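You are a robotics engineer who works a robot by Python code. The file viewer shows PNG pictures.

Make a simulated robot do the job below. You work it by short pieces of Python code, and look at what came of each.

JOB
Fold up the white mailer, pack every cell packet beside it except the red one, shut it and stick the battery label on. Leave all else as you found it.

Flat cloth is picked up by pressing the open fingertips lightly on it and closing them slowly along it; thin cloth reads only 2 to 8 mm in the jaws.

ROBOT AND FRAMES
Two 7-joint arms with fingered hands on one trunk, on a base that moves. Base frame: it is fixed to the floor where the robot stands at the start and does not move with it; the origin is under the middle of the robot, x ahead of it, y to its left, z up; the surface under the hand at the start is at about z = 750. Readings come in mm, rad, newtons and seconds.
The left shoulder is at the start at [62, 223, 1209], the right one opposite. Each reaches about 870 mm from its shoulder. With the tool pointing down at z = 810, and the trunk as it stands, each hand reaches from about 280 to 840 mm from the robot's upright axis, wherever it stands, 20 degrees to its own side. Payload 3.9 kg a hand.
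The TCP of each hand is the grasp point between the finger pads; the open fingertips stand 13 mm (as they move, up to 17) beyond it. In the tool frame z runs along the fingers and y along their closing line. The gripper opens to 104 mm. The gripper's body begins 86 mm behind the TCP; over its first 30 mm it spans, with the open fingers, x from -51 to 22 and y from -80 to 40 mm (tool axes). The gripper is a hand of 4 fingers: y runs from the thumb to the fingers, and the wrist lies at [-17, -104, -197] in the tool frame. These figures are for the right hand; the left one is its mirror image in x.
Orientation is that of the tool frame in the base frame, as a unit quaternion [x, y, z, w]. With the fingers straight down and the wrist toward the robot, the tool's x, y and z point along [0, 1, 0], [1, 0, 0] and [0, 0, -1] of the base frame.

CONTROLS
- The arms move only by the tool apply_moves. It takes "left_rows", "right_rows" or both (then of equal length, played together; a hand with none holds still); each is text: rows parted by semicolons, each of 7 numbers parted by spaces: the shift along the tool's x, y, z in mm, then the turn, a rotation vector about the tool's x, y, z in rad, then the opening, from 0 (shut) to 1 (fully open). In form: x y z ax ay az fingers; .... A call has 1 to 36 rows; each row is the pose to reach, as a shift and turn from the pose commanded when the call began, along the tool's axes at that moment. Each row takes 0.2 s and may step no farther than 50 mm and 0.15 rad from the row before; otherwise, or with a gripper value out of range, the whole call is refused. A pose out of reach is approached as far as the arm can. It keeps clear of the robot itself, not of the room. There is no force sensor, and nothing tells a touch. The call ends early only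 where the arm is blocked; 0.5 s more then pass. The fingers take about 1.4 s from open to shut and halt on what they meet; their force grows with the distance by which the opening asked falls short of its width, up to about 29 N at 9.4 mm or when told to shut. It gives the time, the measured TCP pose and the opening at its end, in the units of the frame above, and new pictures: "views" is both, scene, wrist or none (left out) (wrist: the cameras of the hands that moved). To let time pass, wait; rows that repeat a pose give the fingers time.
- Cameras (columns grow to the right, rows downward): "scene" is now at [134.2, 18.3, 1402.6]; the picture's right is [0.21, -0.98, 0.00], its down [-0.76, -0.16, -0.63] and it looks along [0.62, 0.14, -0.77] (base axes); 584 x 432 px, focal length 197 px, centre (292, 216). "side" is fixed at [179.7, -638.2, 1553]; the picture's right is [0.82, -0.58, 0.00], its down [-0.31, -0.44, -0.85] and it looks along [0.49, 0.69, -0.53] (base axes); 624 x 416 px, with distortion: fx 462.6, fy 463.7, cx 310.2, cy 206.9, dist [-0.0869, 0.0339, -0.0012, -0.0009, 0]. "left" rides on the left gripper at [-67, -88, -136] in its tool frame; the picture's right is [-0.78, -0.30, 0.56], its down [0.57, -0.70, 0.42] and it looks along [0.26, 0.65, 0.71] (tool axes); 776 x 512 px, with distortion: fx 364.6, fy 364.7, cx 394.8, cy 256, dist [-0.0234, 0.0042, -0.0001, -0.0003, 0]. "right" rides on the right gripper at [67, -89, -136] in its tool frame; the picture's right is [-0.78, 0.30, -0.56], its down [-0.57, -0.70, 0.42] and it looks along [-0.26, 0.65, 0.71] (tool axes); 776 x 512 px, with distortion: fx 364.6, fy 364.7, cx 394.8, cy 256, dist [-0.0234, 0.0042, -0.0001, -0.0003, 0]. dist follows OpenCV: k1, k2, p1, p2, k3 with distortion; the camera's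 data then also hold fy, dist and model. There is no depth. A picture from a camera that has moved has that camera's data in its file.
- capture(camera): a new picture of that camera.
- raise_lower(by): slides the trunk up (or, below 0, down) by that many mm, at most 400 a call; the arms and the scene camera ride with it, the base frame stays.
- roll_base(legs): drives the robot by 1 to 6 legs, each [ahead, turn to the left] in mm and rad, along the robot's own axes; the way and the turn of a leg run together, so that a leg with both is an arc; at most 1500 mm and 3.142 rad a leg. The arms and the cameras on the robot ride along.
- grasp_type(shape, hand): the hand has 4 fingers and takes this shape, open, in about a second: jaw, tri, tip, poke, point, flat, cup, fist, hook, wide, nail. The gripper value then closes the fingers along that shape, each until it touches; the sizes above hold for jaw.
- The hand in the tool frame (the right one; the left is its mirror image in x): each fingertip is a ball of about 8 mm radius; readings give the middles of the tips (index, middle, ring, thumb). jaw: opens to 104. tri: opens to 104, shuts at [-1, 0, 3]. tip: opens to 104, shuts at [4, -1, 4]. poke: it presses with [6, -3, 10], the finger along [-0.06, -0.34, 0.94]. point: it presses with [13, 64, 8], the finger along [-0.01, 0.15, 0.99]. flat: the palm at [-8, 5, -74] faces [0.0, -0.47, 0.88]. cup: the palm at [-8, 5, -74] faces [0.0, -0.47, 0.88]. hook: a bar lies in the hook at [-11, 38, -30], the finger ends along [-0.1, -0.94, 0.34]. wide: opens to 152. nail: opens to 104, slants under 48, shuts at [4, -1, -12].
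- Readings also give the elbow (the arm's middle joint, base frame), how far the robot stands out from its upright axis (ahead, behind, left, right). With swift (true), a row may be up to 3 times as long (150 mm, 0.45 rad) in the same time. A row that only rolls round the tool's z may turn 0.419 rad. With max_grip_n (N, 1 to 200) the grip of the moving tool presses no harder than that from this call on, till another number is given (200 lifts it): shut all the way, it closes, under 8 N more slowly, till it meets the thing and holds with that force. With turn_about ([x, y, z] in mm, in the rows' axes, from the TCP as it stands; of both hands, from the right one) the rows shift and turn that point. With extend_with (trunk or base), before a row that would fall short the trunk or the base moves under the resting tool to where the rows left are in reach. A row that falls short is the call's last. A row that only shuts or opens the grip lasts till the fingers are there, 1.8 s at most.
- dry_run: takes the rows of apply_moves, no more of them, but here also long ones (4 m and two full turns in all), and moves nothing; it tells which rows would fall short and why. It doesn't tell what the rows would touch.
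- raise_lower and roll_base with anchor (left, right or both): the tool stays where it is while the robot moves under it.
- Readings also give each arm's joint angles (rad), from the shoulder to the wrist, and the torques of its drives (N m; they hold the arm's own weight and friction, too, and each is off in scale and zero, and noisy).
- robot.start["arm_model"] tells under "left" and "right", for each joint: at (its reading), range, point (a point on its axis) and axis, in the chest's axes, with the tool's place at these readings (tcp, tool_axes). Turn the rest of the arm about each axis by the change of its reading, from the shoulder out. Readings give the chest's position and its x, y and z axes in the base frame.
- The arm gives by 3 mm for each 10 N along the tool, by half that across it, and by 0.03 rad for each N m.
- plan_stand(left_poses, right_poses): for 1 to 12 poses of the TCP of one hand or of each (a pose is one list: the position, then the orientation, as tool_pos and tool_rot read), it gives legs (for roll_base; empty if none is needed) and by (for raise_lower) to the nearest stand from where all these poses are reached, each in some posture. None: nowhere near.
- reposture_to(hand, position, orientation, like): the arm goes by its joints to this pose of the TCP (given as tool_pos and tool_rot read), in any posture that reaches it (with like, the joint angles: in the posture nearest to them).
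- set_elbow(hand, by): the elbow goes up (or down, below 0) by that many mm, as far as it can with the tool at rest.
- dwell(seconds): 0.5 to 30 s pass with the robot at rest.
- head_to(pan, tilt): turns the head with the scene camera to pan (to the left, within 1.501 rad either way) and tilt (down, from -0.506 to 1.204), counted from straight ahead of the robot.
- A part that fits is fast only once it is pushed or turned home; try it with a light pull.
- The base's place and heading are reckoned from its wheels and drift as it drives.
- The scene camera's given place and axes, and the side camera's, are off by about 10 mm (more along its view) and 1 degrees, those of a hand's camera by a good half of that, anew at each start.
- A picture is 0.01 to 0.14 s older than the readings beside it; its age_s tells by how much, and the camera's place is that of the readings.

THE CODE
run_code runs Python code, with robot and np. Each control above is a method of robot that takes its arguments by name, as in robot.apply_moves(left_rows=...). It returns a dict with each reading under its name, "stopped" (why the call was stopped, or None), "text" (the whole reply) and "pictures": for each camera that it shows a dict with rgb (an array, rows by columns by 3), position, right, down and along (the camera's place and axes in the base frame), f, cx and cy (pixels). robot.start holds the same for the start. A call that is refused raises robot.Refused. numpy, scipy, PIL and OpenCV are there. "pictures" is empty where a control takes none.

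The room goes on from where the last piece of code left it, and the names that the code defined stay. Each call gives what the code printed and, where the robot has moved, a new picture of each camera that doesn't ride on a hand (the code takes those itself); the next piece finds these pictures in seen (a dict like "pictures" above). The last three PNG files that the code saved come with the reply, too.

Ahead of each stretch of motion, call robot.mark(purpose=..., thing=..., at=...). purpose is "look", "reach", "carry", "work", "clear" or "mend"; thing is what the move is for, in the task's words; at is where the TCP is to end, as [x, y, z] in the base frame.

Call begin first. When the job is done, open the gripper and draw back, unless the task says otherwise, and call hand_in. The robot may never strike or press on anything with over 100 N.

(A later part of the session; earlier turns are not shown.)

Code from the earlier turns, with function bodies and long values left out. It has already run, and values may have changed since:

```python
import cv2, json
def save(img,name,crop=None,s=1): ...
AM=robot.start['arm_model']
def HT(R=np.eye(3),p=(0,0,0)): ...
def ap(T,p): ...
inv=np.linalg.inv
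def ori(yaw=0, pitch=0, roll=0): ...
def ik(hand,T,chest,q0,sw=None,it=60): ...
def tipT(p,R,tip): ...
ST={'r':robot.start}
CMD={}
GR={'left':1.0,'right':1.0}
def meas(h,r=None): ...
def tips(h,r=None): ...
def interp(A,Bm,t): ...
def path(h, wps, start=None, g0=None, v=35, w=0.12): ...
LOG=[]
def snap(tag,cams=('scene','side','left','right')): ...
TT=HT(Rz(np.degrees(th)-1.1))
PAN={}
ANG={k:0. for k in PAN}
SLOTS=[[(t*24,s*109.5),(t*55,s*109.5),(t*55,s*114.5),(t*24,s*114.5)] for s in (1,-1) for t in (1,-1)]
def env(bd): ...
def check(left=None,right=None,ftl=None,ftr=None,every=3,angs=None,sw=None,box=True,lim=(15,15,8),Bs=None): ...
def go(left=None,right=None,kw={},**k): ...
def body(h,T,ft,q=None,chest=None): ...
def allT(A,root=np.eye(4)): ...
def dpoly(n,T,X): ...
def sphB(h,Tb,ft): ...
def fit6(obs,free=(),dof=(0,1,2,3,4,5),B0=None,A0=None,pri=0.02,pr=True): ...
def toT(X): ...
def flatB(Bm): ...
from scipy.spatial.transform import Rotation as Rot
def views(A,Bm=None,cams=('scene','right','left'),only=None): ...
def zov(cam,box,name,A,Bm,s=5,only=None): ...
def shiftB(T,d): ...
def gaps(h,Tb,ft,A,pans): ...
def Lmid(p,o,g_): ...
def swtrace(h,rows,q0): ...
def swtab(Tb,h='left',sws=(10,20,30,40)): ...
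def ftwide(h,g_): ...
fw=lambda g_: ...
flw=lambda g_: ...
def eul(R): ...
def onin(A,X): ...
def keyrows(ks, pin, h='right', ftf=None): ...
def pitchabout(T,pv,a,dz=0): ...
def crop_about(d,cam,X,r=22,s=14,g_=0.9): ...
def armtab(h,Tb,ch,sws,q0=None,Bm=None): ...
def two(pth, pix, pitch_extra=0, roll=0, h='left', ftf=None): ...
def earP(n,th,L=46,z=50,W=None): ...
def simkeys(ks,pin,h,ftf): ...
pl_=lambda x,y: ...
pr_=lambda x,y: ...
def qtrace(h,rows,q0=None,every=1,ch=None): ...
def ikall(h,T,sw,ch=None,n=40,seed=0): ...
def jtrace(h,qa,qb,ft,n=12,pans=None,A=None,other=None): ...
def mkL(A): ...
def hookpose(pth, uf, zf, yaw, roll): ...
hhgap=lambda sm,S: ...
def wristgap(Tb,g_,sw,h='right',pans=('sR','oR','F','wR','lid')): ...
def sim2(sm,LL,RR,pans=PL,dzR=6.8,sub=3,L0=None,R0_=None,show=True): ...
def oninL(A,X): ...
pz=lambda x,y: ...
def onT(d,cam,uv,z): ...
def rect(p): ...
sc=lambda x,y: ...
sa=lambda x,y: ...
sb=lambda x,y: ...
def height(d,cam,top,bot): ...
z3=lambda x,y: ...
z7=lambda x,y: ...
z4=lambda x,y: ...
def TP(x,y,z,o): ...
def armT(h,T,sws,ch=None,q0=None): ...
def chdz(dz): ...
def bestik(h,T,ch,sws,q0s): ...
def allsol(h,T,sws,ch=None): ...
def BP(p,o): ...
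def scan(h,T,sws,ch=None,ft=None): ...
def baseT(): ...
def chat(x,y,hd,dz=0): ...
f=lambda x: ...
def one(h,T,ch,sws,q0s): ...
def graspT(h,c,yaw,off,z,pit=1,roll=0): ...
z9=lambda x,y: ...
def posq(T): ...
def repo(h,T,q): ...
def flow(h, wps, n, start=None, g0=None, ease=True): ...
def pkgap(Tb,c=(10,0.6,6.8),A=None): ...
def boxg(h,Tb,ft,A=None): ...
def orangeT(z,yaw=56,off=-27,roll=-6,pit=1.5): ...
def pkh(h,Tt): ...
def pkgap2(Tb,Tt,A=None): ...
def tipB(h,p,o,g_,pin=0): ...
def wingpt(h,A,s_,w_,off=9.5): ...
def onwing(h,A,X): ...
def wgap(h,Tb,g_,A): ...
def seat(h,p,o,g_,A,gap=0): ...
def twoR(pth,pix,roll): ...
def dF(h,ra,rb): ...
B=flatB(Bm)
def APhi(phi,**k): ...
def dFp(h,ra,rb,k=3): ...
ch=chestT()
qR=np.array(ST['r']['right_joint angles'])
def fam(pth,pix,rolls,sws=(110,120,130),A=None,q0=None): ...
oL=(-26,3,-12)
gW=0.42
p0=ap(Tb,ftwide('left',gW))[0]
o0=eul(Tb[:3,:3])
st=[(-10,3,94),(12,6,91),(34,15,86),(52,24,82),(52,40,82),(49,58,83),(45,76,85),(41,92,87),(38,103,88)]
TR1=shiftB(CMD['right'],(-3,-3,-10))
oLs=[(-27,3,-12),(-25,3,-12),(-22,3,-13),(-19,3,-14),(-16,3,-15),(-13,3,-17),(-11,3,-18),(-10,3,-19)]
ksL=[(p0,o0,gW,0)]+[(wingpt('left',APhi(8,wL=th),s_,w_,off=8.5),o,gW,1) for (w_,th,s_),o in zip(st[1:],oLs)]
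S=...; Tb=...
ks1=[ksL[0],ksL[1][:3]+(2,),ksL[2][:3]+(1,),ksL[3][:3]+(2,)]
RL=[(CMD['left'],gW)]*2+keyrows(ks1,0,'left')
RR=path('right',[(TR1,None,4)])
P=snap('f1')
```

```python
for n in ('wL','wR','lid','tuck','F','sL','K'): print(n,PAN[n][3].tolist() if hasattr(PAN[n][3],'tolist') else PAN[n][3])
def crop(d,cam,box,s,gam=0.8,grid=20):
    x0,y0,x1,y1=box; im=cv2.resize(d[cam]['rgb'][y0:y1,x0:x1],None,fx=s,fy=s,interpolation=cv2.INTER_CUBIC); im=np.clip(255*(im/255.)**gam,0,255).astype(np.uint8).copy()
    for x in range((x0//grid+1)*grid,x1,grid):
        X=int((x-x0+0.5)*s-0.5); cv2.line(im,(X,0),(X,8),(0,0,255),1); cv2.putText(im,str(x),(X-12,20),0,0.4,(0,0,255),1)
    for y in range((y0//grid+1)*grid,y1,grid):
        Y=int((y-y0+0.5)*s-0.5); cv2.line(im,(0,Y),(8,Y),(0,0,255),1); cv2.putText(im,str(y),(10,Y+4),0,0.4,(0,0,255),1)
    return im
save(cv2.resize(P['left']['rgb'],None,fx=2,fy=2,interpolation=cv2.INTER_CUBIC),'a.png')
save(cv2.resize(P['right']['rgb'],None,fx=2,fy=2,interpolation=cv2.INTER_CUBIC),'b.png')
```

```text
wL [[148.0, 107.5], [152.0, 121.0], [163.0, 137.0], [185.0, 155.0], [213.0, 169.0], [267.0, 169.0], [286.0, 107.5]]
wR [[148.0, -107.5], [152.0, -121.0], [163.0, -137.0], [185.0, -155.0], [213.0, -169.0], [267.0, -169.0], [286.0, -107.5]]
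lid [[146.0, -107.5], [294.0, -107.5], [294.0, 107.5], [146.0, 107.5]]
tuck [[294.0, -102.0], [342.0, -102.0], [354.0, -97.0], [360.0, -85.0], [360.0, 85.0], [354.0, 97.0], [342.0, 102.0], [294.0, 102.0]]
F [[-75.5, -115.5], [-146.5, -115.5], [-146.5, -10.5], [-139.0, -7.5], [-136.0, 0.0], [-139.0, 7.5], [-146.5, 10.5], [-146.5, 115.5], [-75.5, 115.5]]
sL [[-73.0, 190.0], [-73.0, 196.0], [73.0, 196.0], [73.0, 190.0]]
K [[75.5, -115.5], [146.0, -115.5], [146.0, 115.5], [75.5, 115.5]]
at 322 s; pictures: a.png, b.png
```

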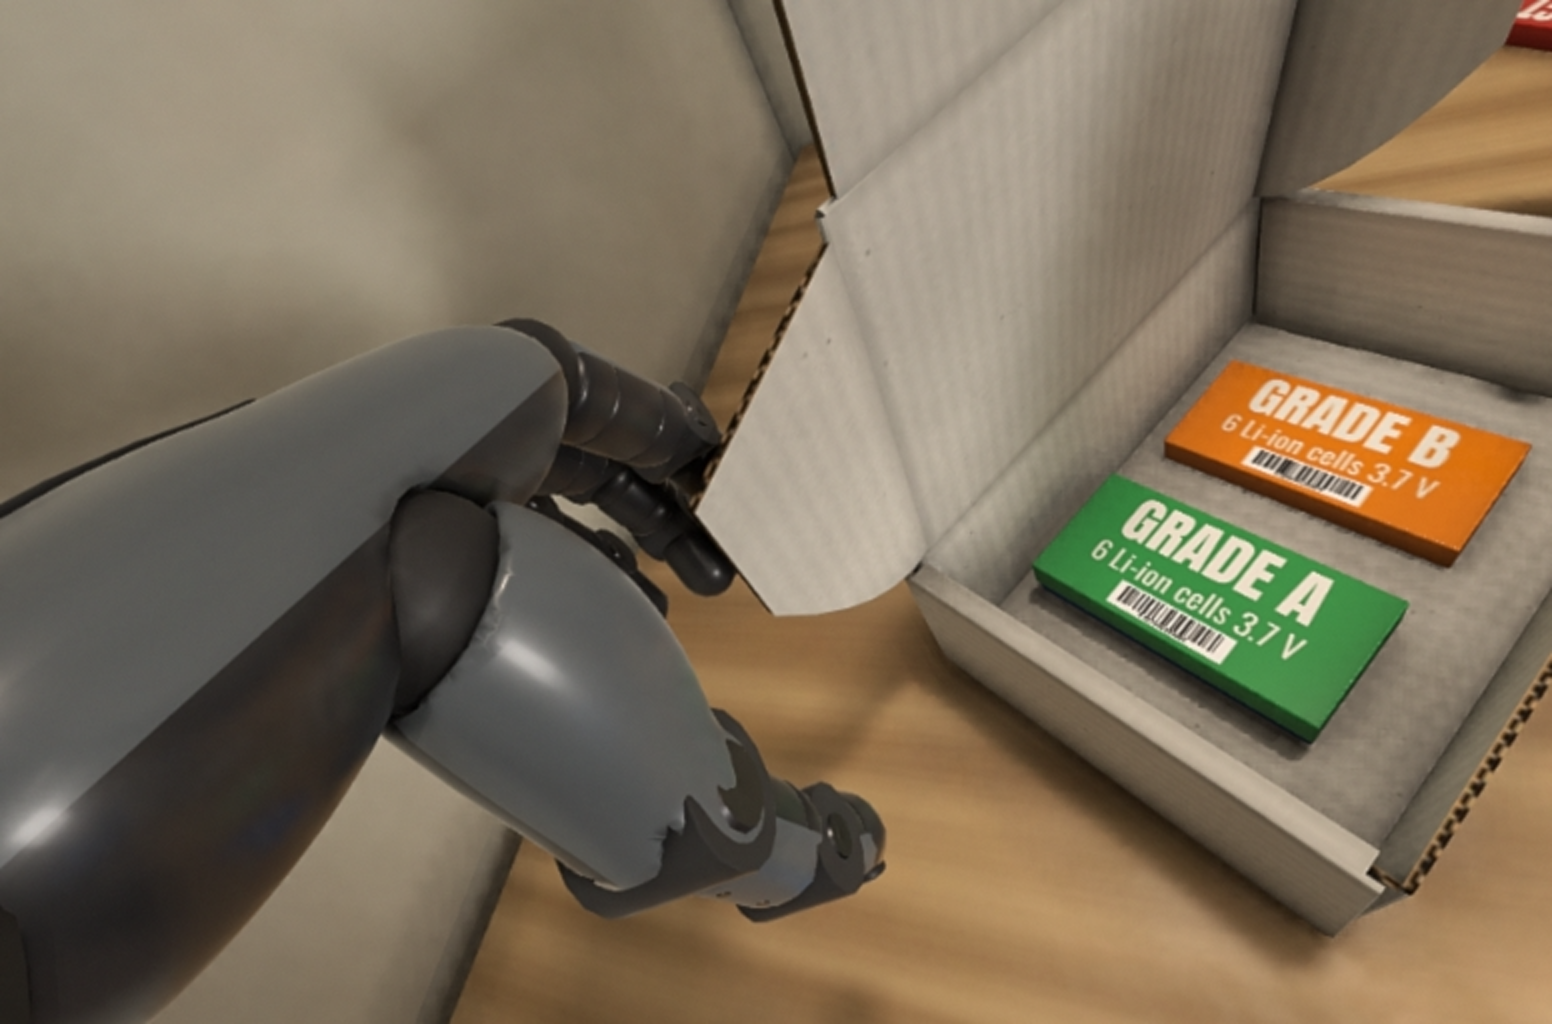

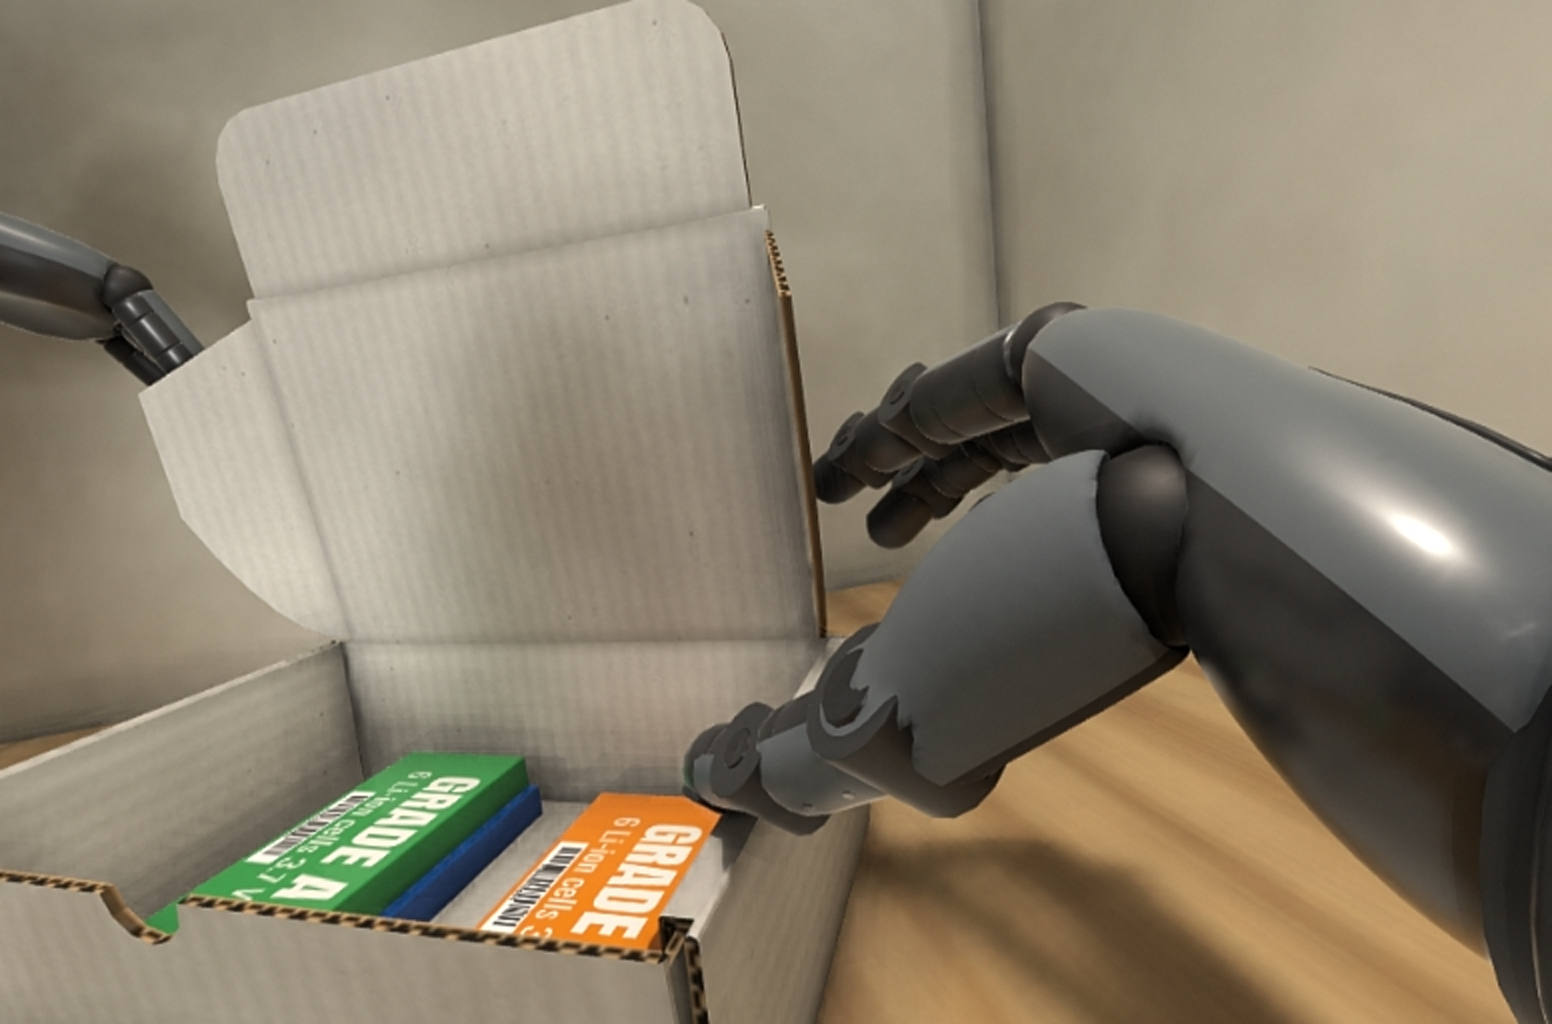

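```python
def O(d,cam,lst,s=2): return [(d,cam,n,vu,(np.array(uv,float)+0.5)/s-0.5) for n,vu,uv in lst]
obs=O(P,'left',[('lid',(294,107.5),(822,212)),('wL',(286,107.5),(828,244)),('wL',(267,169),(696,510)),('wL',(213,169),(773,614)),('lid',(146,107.5),(922,558)),('lid',(146,-107.5),(1257,198)),('F',(-146.5,115.5),(1410,888)),('floor',(-73,119),(1333,936))])+\
    O(P,'right',[('lid',(294,107.5),(249,299)),('lid',(294,-107.5),(766,207)),('wL',(286,107.5),(251,320)),('wL',(267,169),(140,396)),('wL',(213,169),(182,517)),('lid',(146,107.5),(343,640)),('wR',(267,-169),(786,294)),('wR',(286,-107.5),(769,231)),('F',(-146.5,-115.5),(664,956)),('F',(-146.5,10.5),(105,889)),('F',(-146.5,-10.5),(182,900))])
Bm,A_=fit6(obs,free=('K','lid','wL','wR','F'),dof=(0,1,5),A0=APhi(8,wL=15,wR=76))
print('phi',A_['K']+A_['lid']-90)
for h in ('left','right'): print(h,onwing(h,A_,ap(inv(Bm),tips(h))[0]),ap(inv(Bm),tips(h))[[0,3]].round(1).tolist())
```

```text
pose [-6.7  0.7  0.   0.   0.   2.8] {'K': 84.6, 'lid': 13.5, 'wL': 9.9, 'wR': 73.3, 'F': 88.5} res [ 0.9 -1.5  2.6 -1.9  0.  -2.1  0.7 -2.5  1.4 -5.3 -4.7 -1.1  4.1  1.4  1.4 -0.3 -1.5 -0.1 -0.9 -1.9  0.8 -0.2 -2.9 -4.4 -1.2 -2.9  5.5 -0.6 -0.6 -4.7 -0.6 -0.5 -2.8 -7.  -3.  -5.6 -4.6 -6.7]
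phi 8.057099229634844
left [[80.8, 43.7, 9.9]] [[73.0, 152.2, 153.0], [3.0, 195.5, 148.4]]
right [[67.4, 38.8, 7.5]] [[38.0, -125.8, 134.5], [-33.4, -111.4, 83.0]]
at 322 s; pictures: none, as the robot has not moved
```

```python
B=flatB(Bm); ANG.update({k:float(A_[k]) for k in ('K','lid','wL','wR','F')})
print((inv(TT)@B)[:2,3],np.degrees(np.arctan2((inv(TT)@B)[1,0],(inv(TT)@B)[0,0])))
def rotabout(T,p,axis,deg):
    R=Rot.from_rotvec(np.radians(deg)*np.array(axis,float)/np.linalg.norm(axis)).as_matrix(); return HT(R,np.array(p)-R@np.array(p))@T
th_=tips('right')[3]; wr=ap(meas('right'),np.array([-17,-104,-197.])); ftR=np.array(ST['r']['right_fingertips'],float)
print(ap(inv(B),wr))
for nm,ax_ in (('wrist',wr-th_),('z',np.array([0,0,1.]))):
  for deg in (-8,-12):
    T=rotabout(meas('right'),th_,ax_,deg); Tb=inv(B)@T; X=ap(Tb,ftR)
    ths=[t for t in range(40,90) if onwing('right',APhi(8,wR=t),X[0])[0][2]>=7.5]
    q,e=ik('right',T,ch,ST['r']['right_joint angles'])
    print(nm,deg,eul(Tb[:3,:3]),X.round(0).tolist(),'wing',min(ths) if ths else None,onwing('right',APhi(8,wR=min(ths)),X[0]),env(body('right',T,ftR,q,ch)),(Tb[:3,:3].T@[0,0,1]).round(2))
print(SLOTS)
```

```text
[701.4 202.3] 56.03884940326526
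[-173.  -268.8  120.2]
wrist -8 (np.float64(23.9), np.float64(46.6), np.float64(50.2)) [[42.0, -132.0, 125.0], [47.0, -145.0, 108.0], [52.0, -161.0, 92.0], [-33.0, -111.0, 83.0]] wing 64 [[57.6, 39.4, 7.9]] (69, 252, 60.6) [ 0.8  0.5 -0.4]
wrist -12 (np.float64(21.0), np.float64(43.8), np.float64(53.8)) [[44.0, -135.0, 120.0], [48.0, -147.0, 102.0], [52.0, -162.0, 85.0], [-33.0, -111.0, 83.0]] wing 60 [[52.5, 40.3, 8.1]] (71, 251, 60.8) [ 0.8  0.4 -0.4]
z -8 (np.float64(20.5), np.float64(50.9), np.float64(42.9)) [[35.0, -136.0, 134.0], [40.0, -151.0, 119.0], [44.0, -169.0, 105.0], [-33.0, -111.0, 83.0]] wing 63 [[67.7, 46.4, 7.9]] (55, 258, 67.4) [ 0.7  0.6 -0.5]
z -12 (np.float64(16.5), np.float64(50.9), np.float64(42.9)) [[33.0, -140.0, 134.0], [37.0, -156.0, 119.0], [40.0, -174.0, 105.0], [-33.0, -111.0, 83.0]] wing 59 [[68.0, 50.9, 7.8]] (46, 258, 71.6) [ 0.7  0.6 -0.5]
[[(24, 109.5), (55, 109.5), (55, 114.5), (24, 114.5)], [(-24, 109.5), (-55, 109.5), (-55, 114.5), (-24, 114.5)], [(24, -109.5), (55, -109.5), (55, -114.5), (24, -114.5)], [(-24, -109.5), (-55, -109.5), (-55, -114.5), (-24, -114.5)]]
at 322 s; pictures: none, as the robot has not moved
```

```python
TR2=shiftB(rotabout(rotabout(CMD['right'],th_,wr-th_,-6),th_,[0,0,1],-4),(0,-1,-4))
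Tb=inv(B)@CMD['left']; p0=ap(Tb,ftwide('left',gW))[0]; o0=eul(Tb[:3,:3]); print(p0,o0)
st=[(51,13,79),(50,28,79),(48,42,80),(45,55,81)]; oLs=[(-23,3,-13),(-21,3,-14),(-19,3,-14),(-16,3,-15)]
ks=[(p0,o0,gW,0)]+[(wingpt('left',APhi(8,wL=th),s_,w_,off=8.5),o,gW,n) for (w_,th,s_),o,n in zip(st,oLs,(2,2,2,2))]
print([np.round(k[0],1) for k in ks])
RL=[(CMD['left'],gW)]+keyrows(ks,0,'left'); RR=path('right',[(interp(CMD['right'],TR2,0.5),None),(TR2,None)])
robot.mark(purpose='work',thing='left wing of the mailer lid',at=[float(x) for x in RL[-1][0][:3,3]])
go(RL,RR,ftl=flw,ftr=fw,box=False,every=0,lim=(50,55,15))
print(ST['r']['right_fingertips'],ST['r']['left_fingertips'])
P=snap('f2'); views(APhi(8,wL=55,wR=62),B)
```

```text
[ 72.1 154.5 152. ] (np.float64(-24.8), np.float64(3.0), np.float64(-13.0))
[array([ 72.1, 154.5, 152. ]), array([ 68. , 159.1, 150.5]), array([ 55.3, 155.6, 148.7]), array([ 45.4, 148.9, 148.3]), array([ 39.2, 140.3, 148.4])]
DRY 9 ['every row is in reach']
left wide w 63.4 tcp [  3.8 164.3 149.5] err [-0.3  3.3  1.8] 0.003 sw 2 clr 270 163 q [-0.18, 0.251, -0.983, 1.97, -0.506, -1.107, 1.185]
   tips [[39.5, 143.5, 151.2], [44.5, 163.0, 144.9], [51.4, 184.3, 141.3], [-35.7, 174.2, 145.0]]
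right wide w 87.0 tcp [   3.2 -128.6   99.1] err [ 6.4  3.1 12.4] 0.028 sw 118 clr 63 539 q [0.311, 0.976, -1.382, 1.019, 0.738, 1.15, 1.145]
   tips [[44.6, -133.0, 130.5], [48.9, -146.7, 113.2], [53.1, -162.8, 97.3], [-33.7, -107.6, 80.8]]
[[11.0, 50.8, 4.1], [-11.4, 49.7, 3.7], [-34.3, 49.9, 0.8], [7.9, -45.3, 4.7]] [[-10.2, 40.0, 3.2], [10.9, 39.4, 4.0], [33.4, 40.2, 1.7], [-0.2, -40.8, 2.5]]
at 324 s; pictures: scene, side, a.png, b.png, c.png
```

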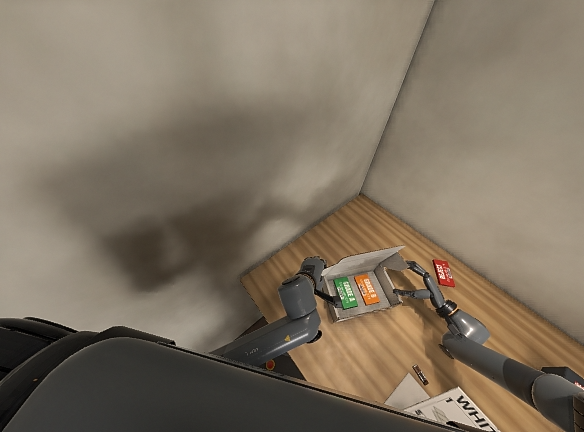

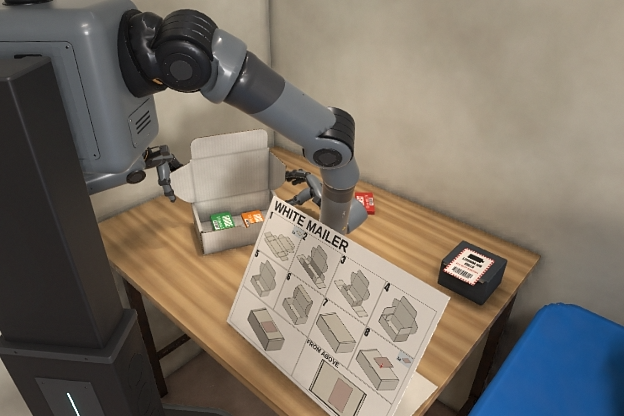

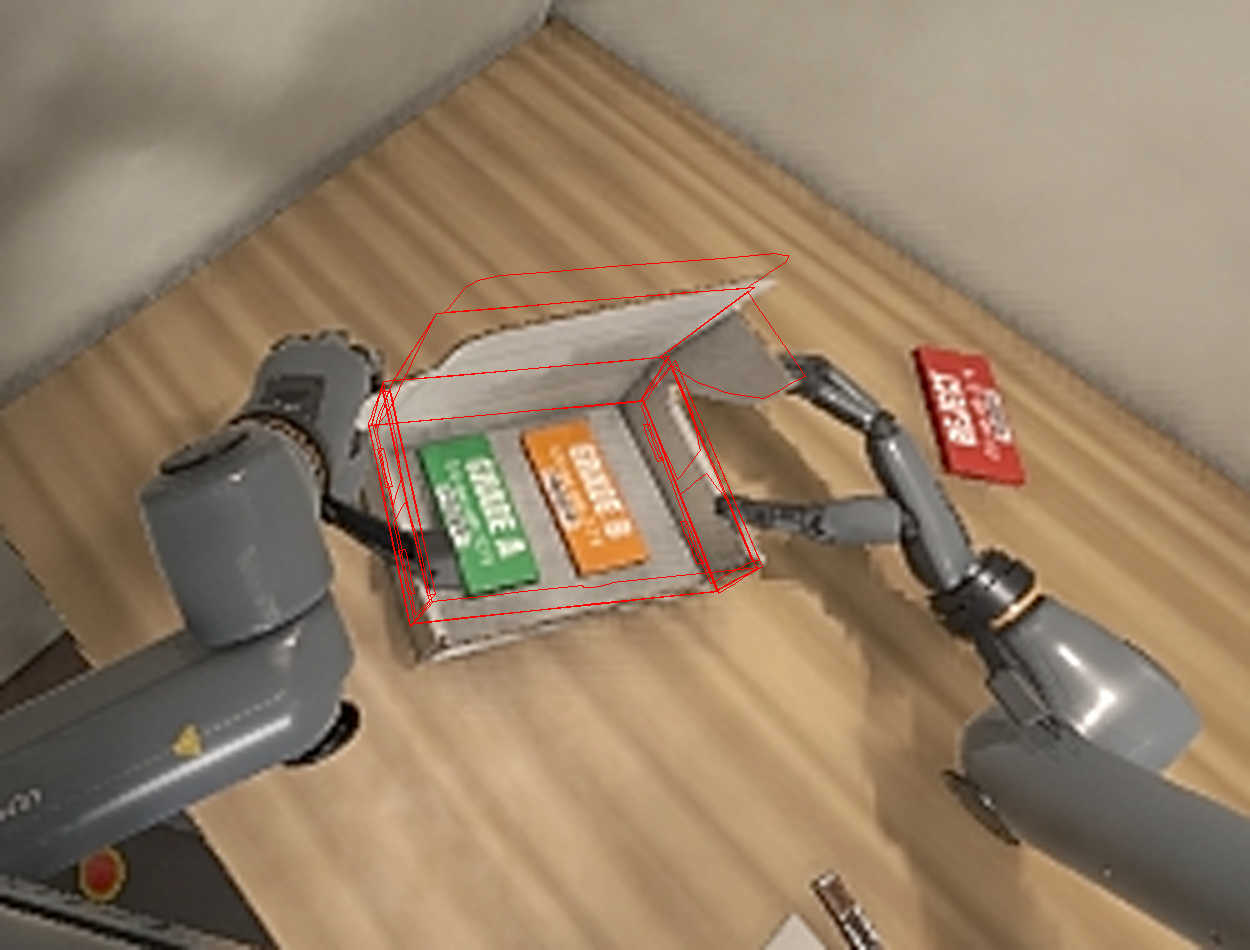

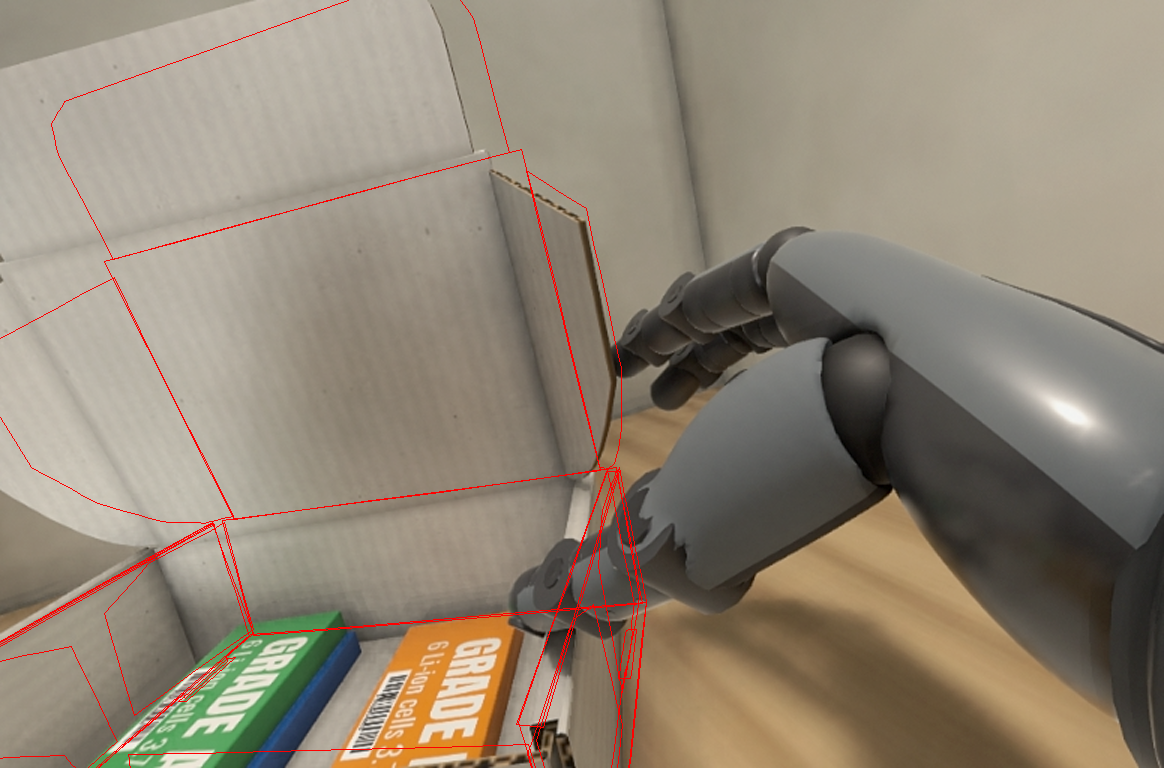

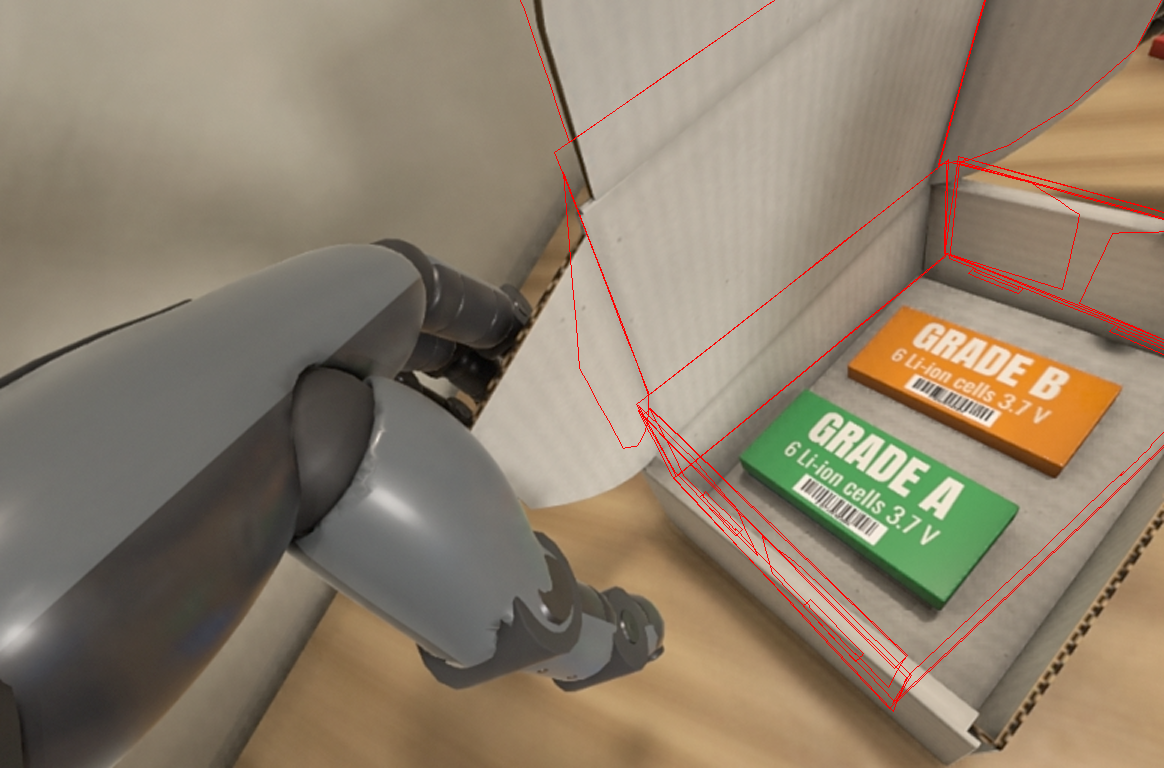

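```python
print(dF('right',LOG[[i for i,r in enumerate(LOG) if r.get('clock')==311.3][0]],ST['r']))
print(ST['r']['right_joint torques'],ST['r']['left_joint torques'])
save(cv2.resize(P['left']['rgb'],None,fx=2,fy=2,interpolation=cv2.INTER_CUBIC),'a.png')
save(cv2.resize(P['right']['rgb'],None,fx=2,fy=2,interpolation=cv2.INTER_CUBIC),'b.png')
save(crop(P,'side',(140,110,320,270),6),'c.png')
```

```text
(array([-14.1,  -1.2, -21.7]), array([-17. ,  -0.2,  -7.8,  -4.3,  -1.4,  -4. ,  -1.3]), array([ 2. ,  0.8, -2.6, -0.1, -0.9,  0. , -0.1]))
[-6.06, 6.45, -3.5, -4.11, -1.69, -3.29, -1.32] [3.79, -4.16, -0.82, 8.1, -1.12, 0.82, 0.09]
at 324 s; pictures: a.png, b.png, c.png
```

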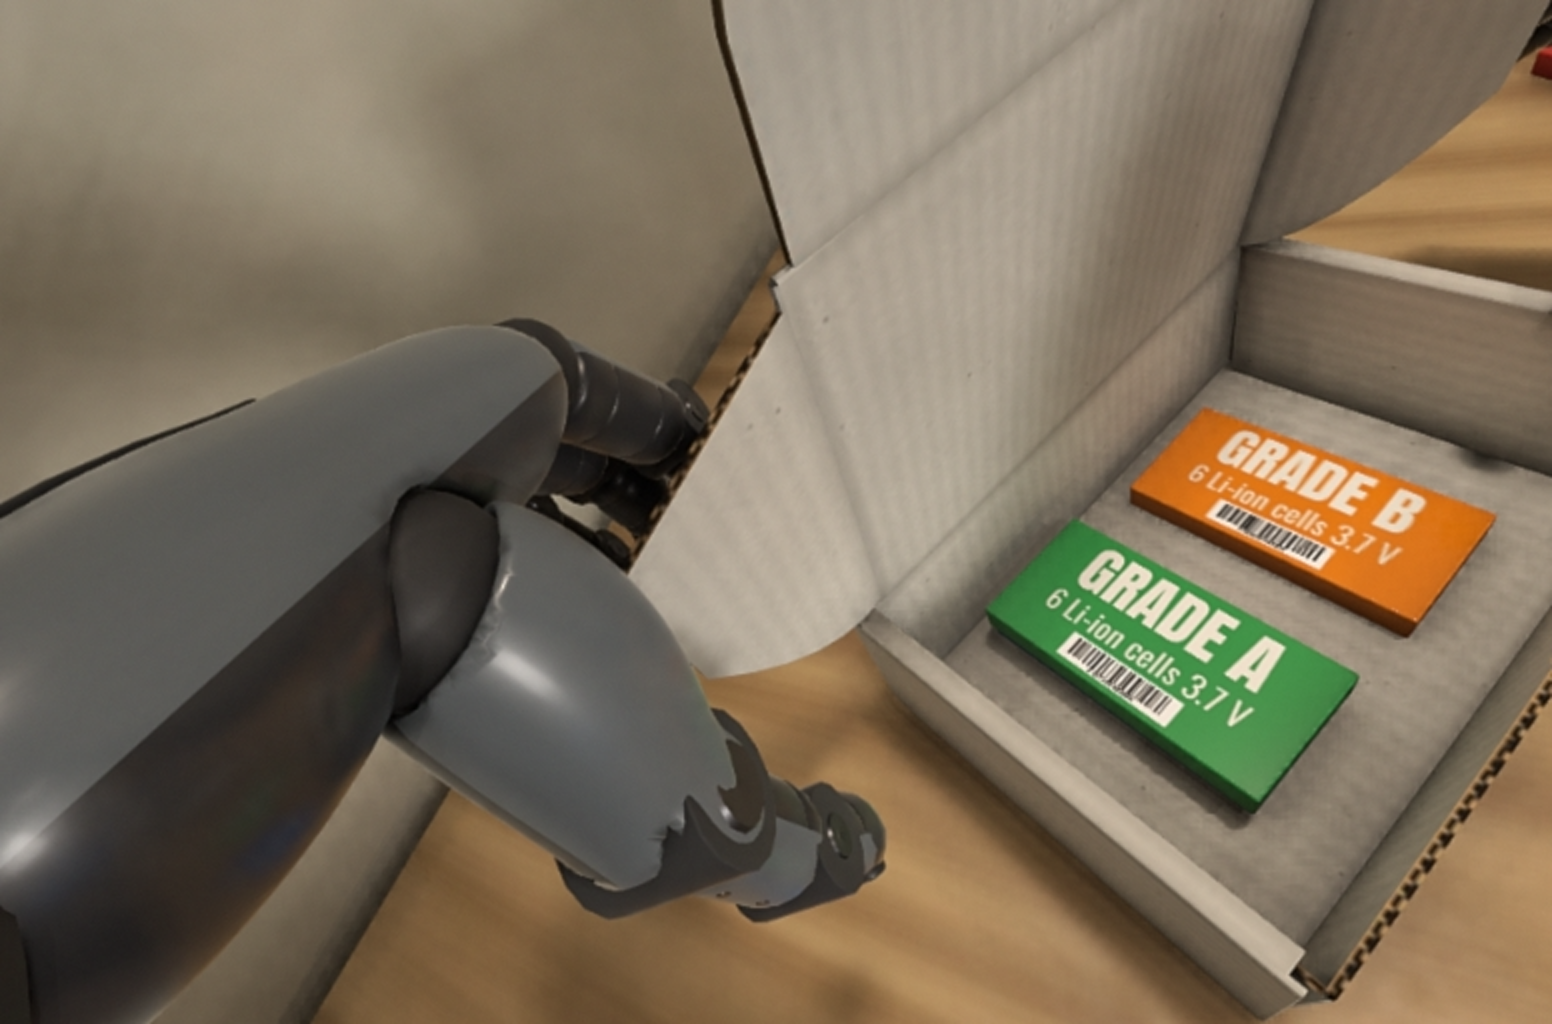

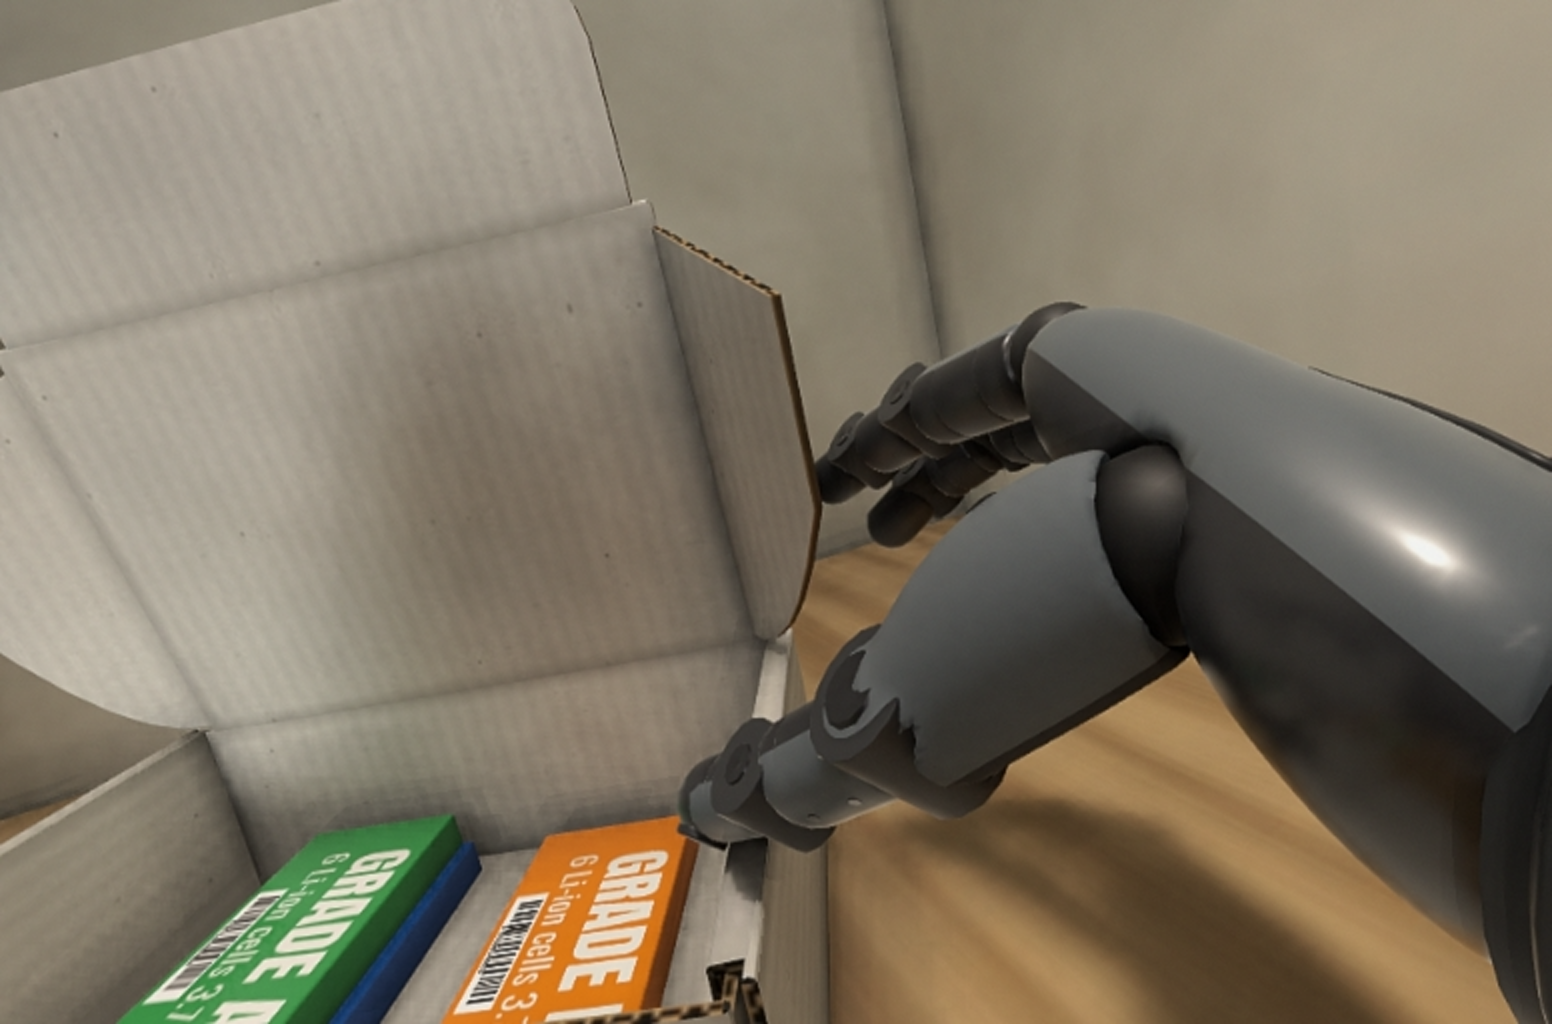

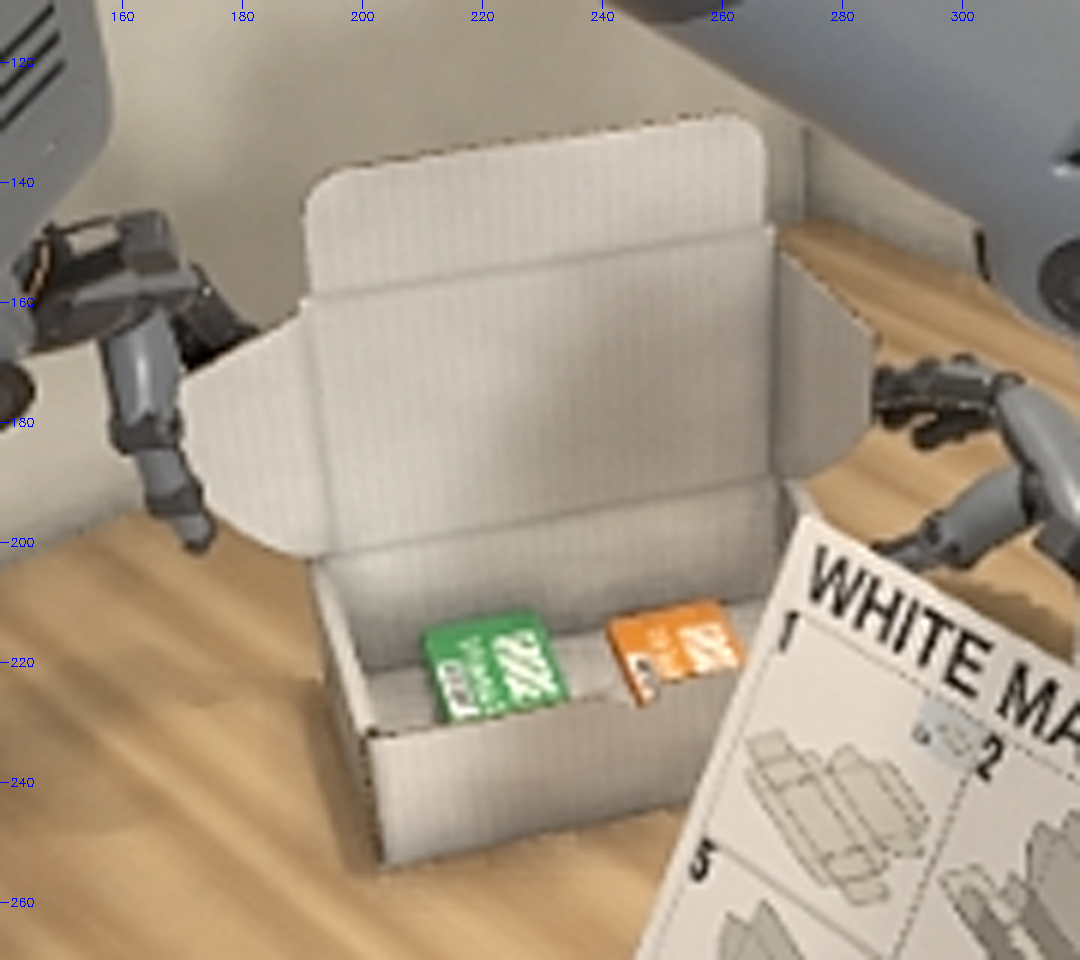

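```python
obs=O(P,'left',[('lid',(294,107.5),(777,284)),('wL',(286,107.5),(782,314)),('lid',(146,107.5),(878,602)),('lid',(146,-107.5),(1243,247)),('F',(-146.5,115.5),(1334,994)),('floor',(-73,119),(1270,1019))])+\
    O(P,'right',[('lid',(294,-107.5),(648,202)),('lid',(146,107.5),(207,730)),('wR',(267,-169),(776,295)),('wR',(286,-107.5),(655,230)),('wR',(213,-169),(819,505)),('lid',(146,-107.5),(757,637))])+\
    [(P,'side',n,vu,np.array([140+(uv[0]+.5)/6-.5,110+(uv[1]+.5)/6-.5])) for n,vu,uv in [('wL',(267,169),(183,382)),('lid',(294,107.5),(302,299)),('lid',(294,-107.5),(775,227)),('wR',(267,-169),(876,338)),('F',(-146.5,115.5),(370,735)),('F',(-75.5,115.5),(383,868))]]
Bm,A_=fit6(obs[:12]+obs[12:],free=('K','lid','wL','wR','F'),dof=(0,1,5),A0=APhi(12,wL=15,wR=52))
print('phi',A_['K']+A_['lid']-90)
Bm2,A2=fit6(obs[:12],free=('K','lid','wR','F'),dof=(0,1,2,3,4,5),A0=A_)
for h in ('left','right'): print(h,onwing(h,A_,ap(inv(Bm),tips(h))[0]),ap(inv(Bm),tips(h))[[0,3]].round(1).tolist())
D=inv(B)@Bm; R2=D[:2,:2]; print('ICR',np.linalg.solve(np.eye(2)-R2,D[:2,3]))
print([t for t in range(0,40) if abs(onwing('left',dict(A_,wL=t),ap(inv(Bm),tips('left'))[0])[0][2]-9)<0.6])
```

```text
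pose [-15.3   6.1   0.    0.    0.    6.8] {'K': 87.2, 'lid': 12.8, 'wL': 10.2, 'wR': 56.1, 'F': 89.9} res [ 0.6 -0.1  3.2  0.1  2.6 -1.5 -3.  -0.3 -0.2  0.1 -0.8  1.  -2.6  1.3  5.7  0.9 -1.7 -4.3 -2.4  1.6 -1.3 -3.6 -1.2  0.3 -1.5  0.8  0.3  0.2  0.7  0.   1.3 -1.7  0.5  0.8  1.7  0.6]
phi 9.908552816220038
pose [-15.5   7.6   3.5   0.4   2.7   6.7] {'K': 90.4, 'lid': 12.1, 'wR': 55.4, 'F': 87.3} res [ 0.5 -1.6  3.1 -1.1  1.9 -0.9 -2.5  1.3  0.6 -0.8 -1.3  1.5 -2.5  2.3  4.   0.6 -0.6 -2.8 -2.4  2.6 -0.9 -1.9 -2.2  2. ]
left [[78.5, 21.1, 9.3]] [[70.7, 129.9, 151.2], [-0.3, 169.3, 145.0]]
right [[62.9, 42.3, 17.1]] [[43.0, -145.3, 130.5], [-31.8, -110.7, 80.8]]
ICR [ -59.2 -125.2]
[8, 9, 10, 11]
at 324 s; pictures: none, as the robot has not moved
```

```python
B=flatB(Bm); ANG.update({k:float(A_[k]) for k in ('K','lid','wL','wR','F')})
def whereB(): T=inv(TT)@B; print('box T',T[:2,3].round(1),'rot %.1f'%np.degrees(np.arctan2(T[1,0],T[0,0])))
whereB()
base311=LOG[[i for i,r in enumerate(LOG) if r.get('clock')==311.3][0]]
print(dF('right',base311,ST['r']))
TR3=shiftB(CMD['right'],(9.5,0.5,1.5))
Tb=inv(B)@CMD['left']; p0=ap(Tb,ftwide('left',gW))[0]; o0=eul(Tb[:3,:3]); print(p0,o0)
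ks=[(p0,o0,gW,0),(wingpt('left',APhi(5,wL=12),79,54,off=8.5),(-24,3,-14),gW,4)]; print(ks[1])
RL=keyrows(ks,0,'left'); RR=path('right',[(TR3,None,3.3)])
robot.mark(purpose='mend',thing='hold on the mailer and left index on its wing',at=[float(x) for x in RL[-1][0][:3,3]])
go(RL,RR,ftl=flw,ftr=fw,box=False,every=0,lim=(50,55,15))
print(ST['r']['right_fingertips'],dF('right',base311,ST['r']))
P=snap('f3'); views(APhi(5,wL=12,wR=56),B)
```

```text
box T [687.7 193.1] rot 62.9
(array([-14.1,   0.5, -21.7]), array([-17. ,  -0.2,  -7.8,  -4.3,  -1.4,  -4. ,  -1.3]), array([ 2. ,  0.8, -2.6, -0.1, -0.9,  0. , -0.1]))
[ 70.  126.7 148.4] (np.float64(-22.8), np.float64(3.0), np.float64(-15.0))
(array([ 69.2, 162.1, 151.4]), (-24, 3, -14), 0.42, 4)
DRY 4 ['every row is in reach']
left wide w 63.0 tcp [ 36.6 187.8 150.6] err [-0.7  0.3 -0.2] 0.007 sw 5 clr 295 155 q [-0.239, 0.342, -0.962, 2.061, -0.489, -1.086, 1.148]
   tips [[67.6, 162.9, 151.5], [76.9, 181.0, 146.3], [86.5, 201.2, 143.2], [-1.1, 203.0, 145.9]]
right wide w 102.8 tcp [   5.2 -135.1   99.8] err [-0.   2.7 11.6] 0.036 sw 117 clr 65 541 q [0.325, 0.979, -1.386, 1.03, 0.731, 1.122, 1.162]
   tips [[46.4, -144.3, 130.4], [48.8, -158.3, 113.0], [50.9, -174.8, 97.0], [-34.2, -110.7, 80.4]]
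[[11.0, 50.8, 4.1], [-11.4, 49.7, 3.7], [-34.3, 49.9, 0.8], [6.9, -49.7, 2.4]] (array([ -3.4,  -1.3, -22.5]), array([-10.8,  -1.6,  -5.5,  -3.9,  -0.6,  -4. ,  -1.5]), array([ 1.2,  0.6, -1.5,  0.1, -0.7, -0.2, -0.1]))
at 327 s; pictures: scene, side, a.png, b.png, c.png
```

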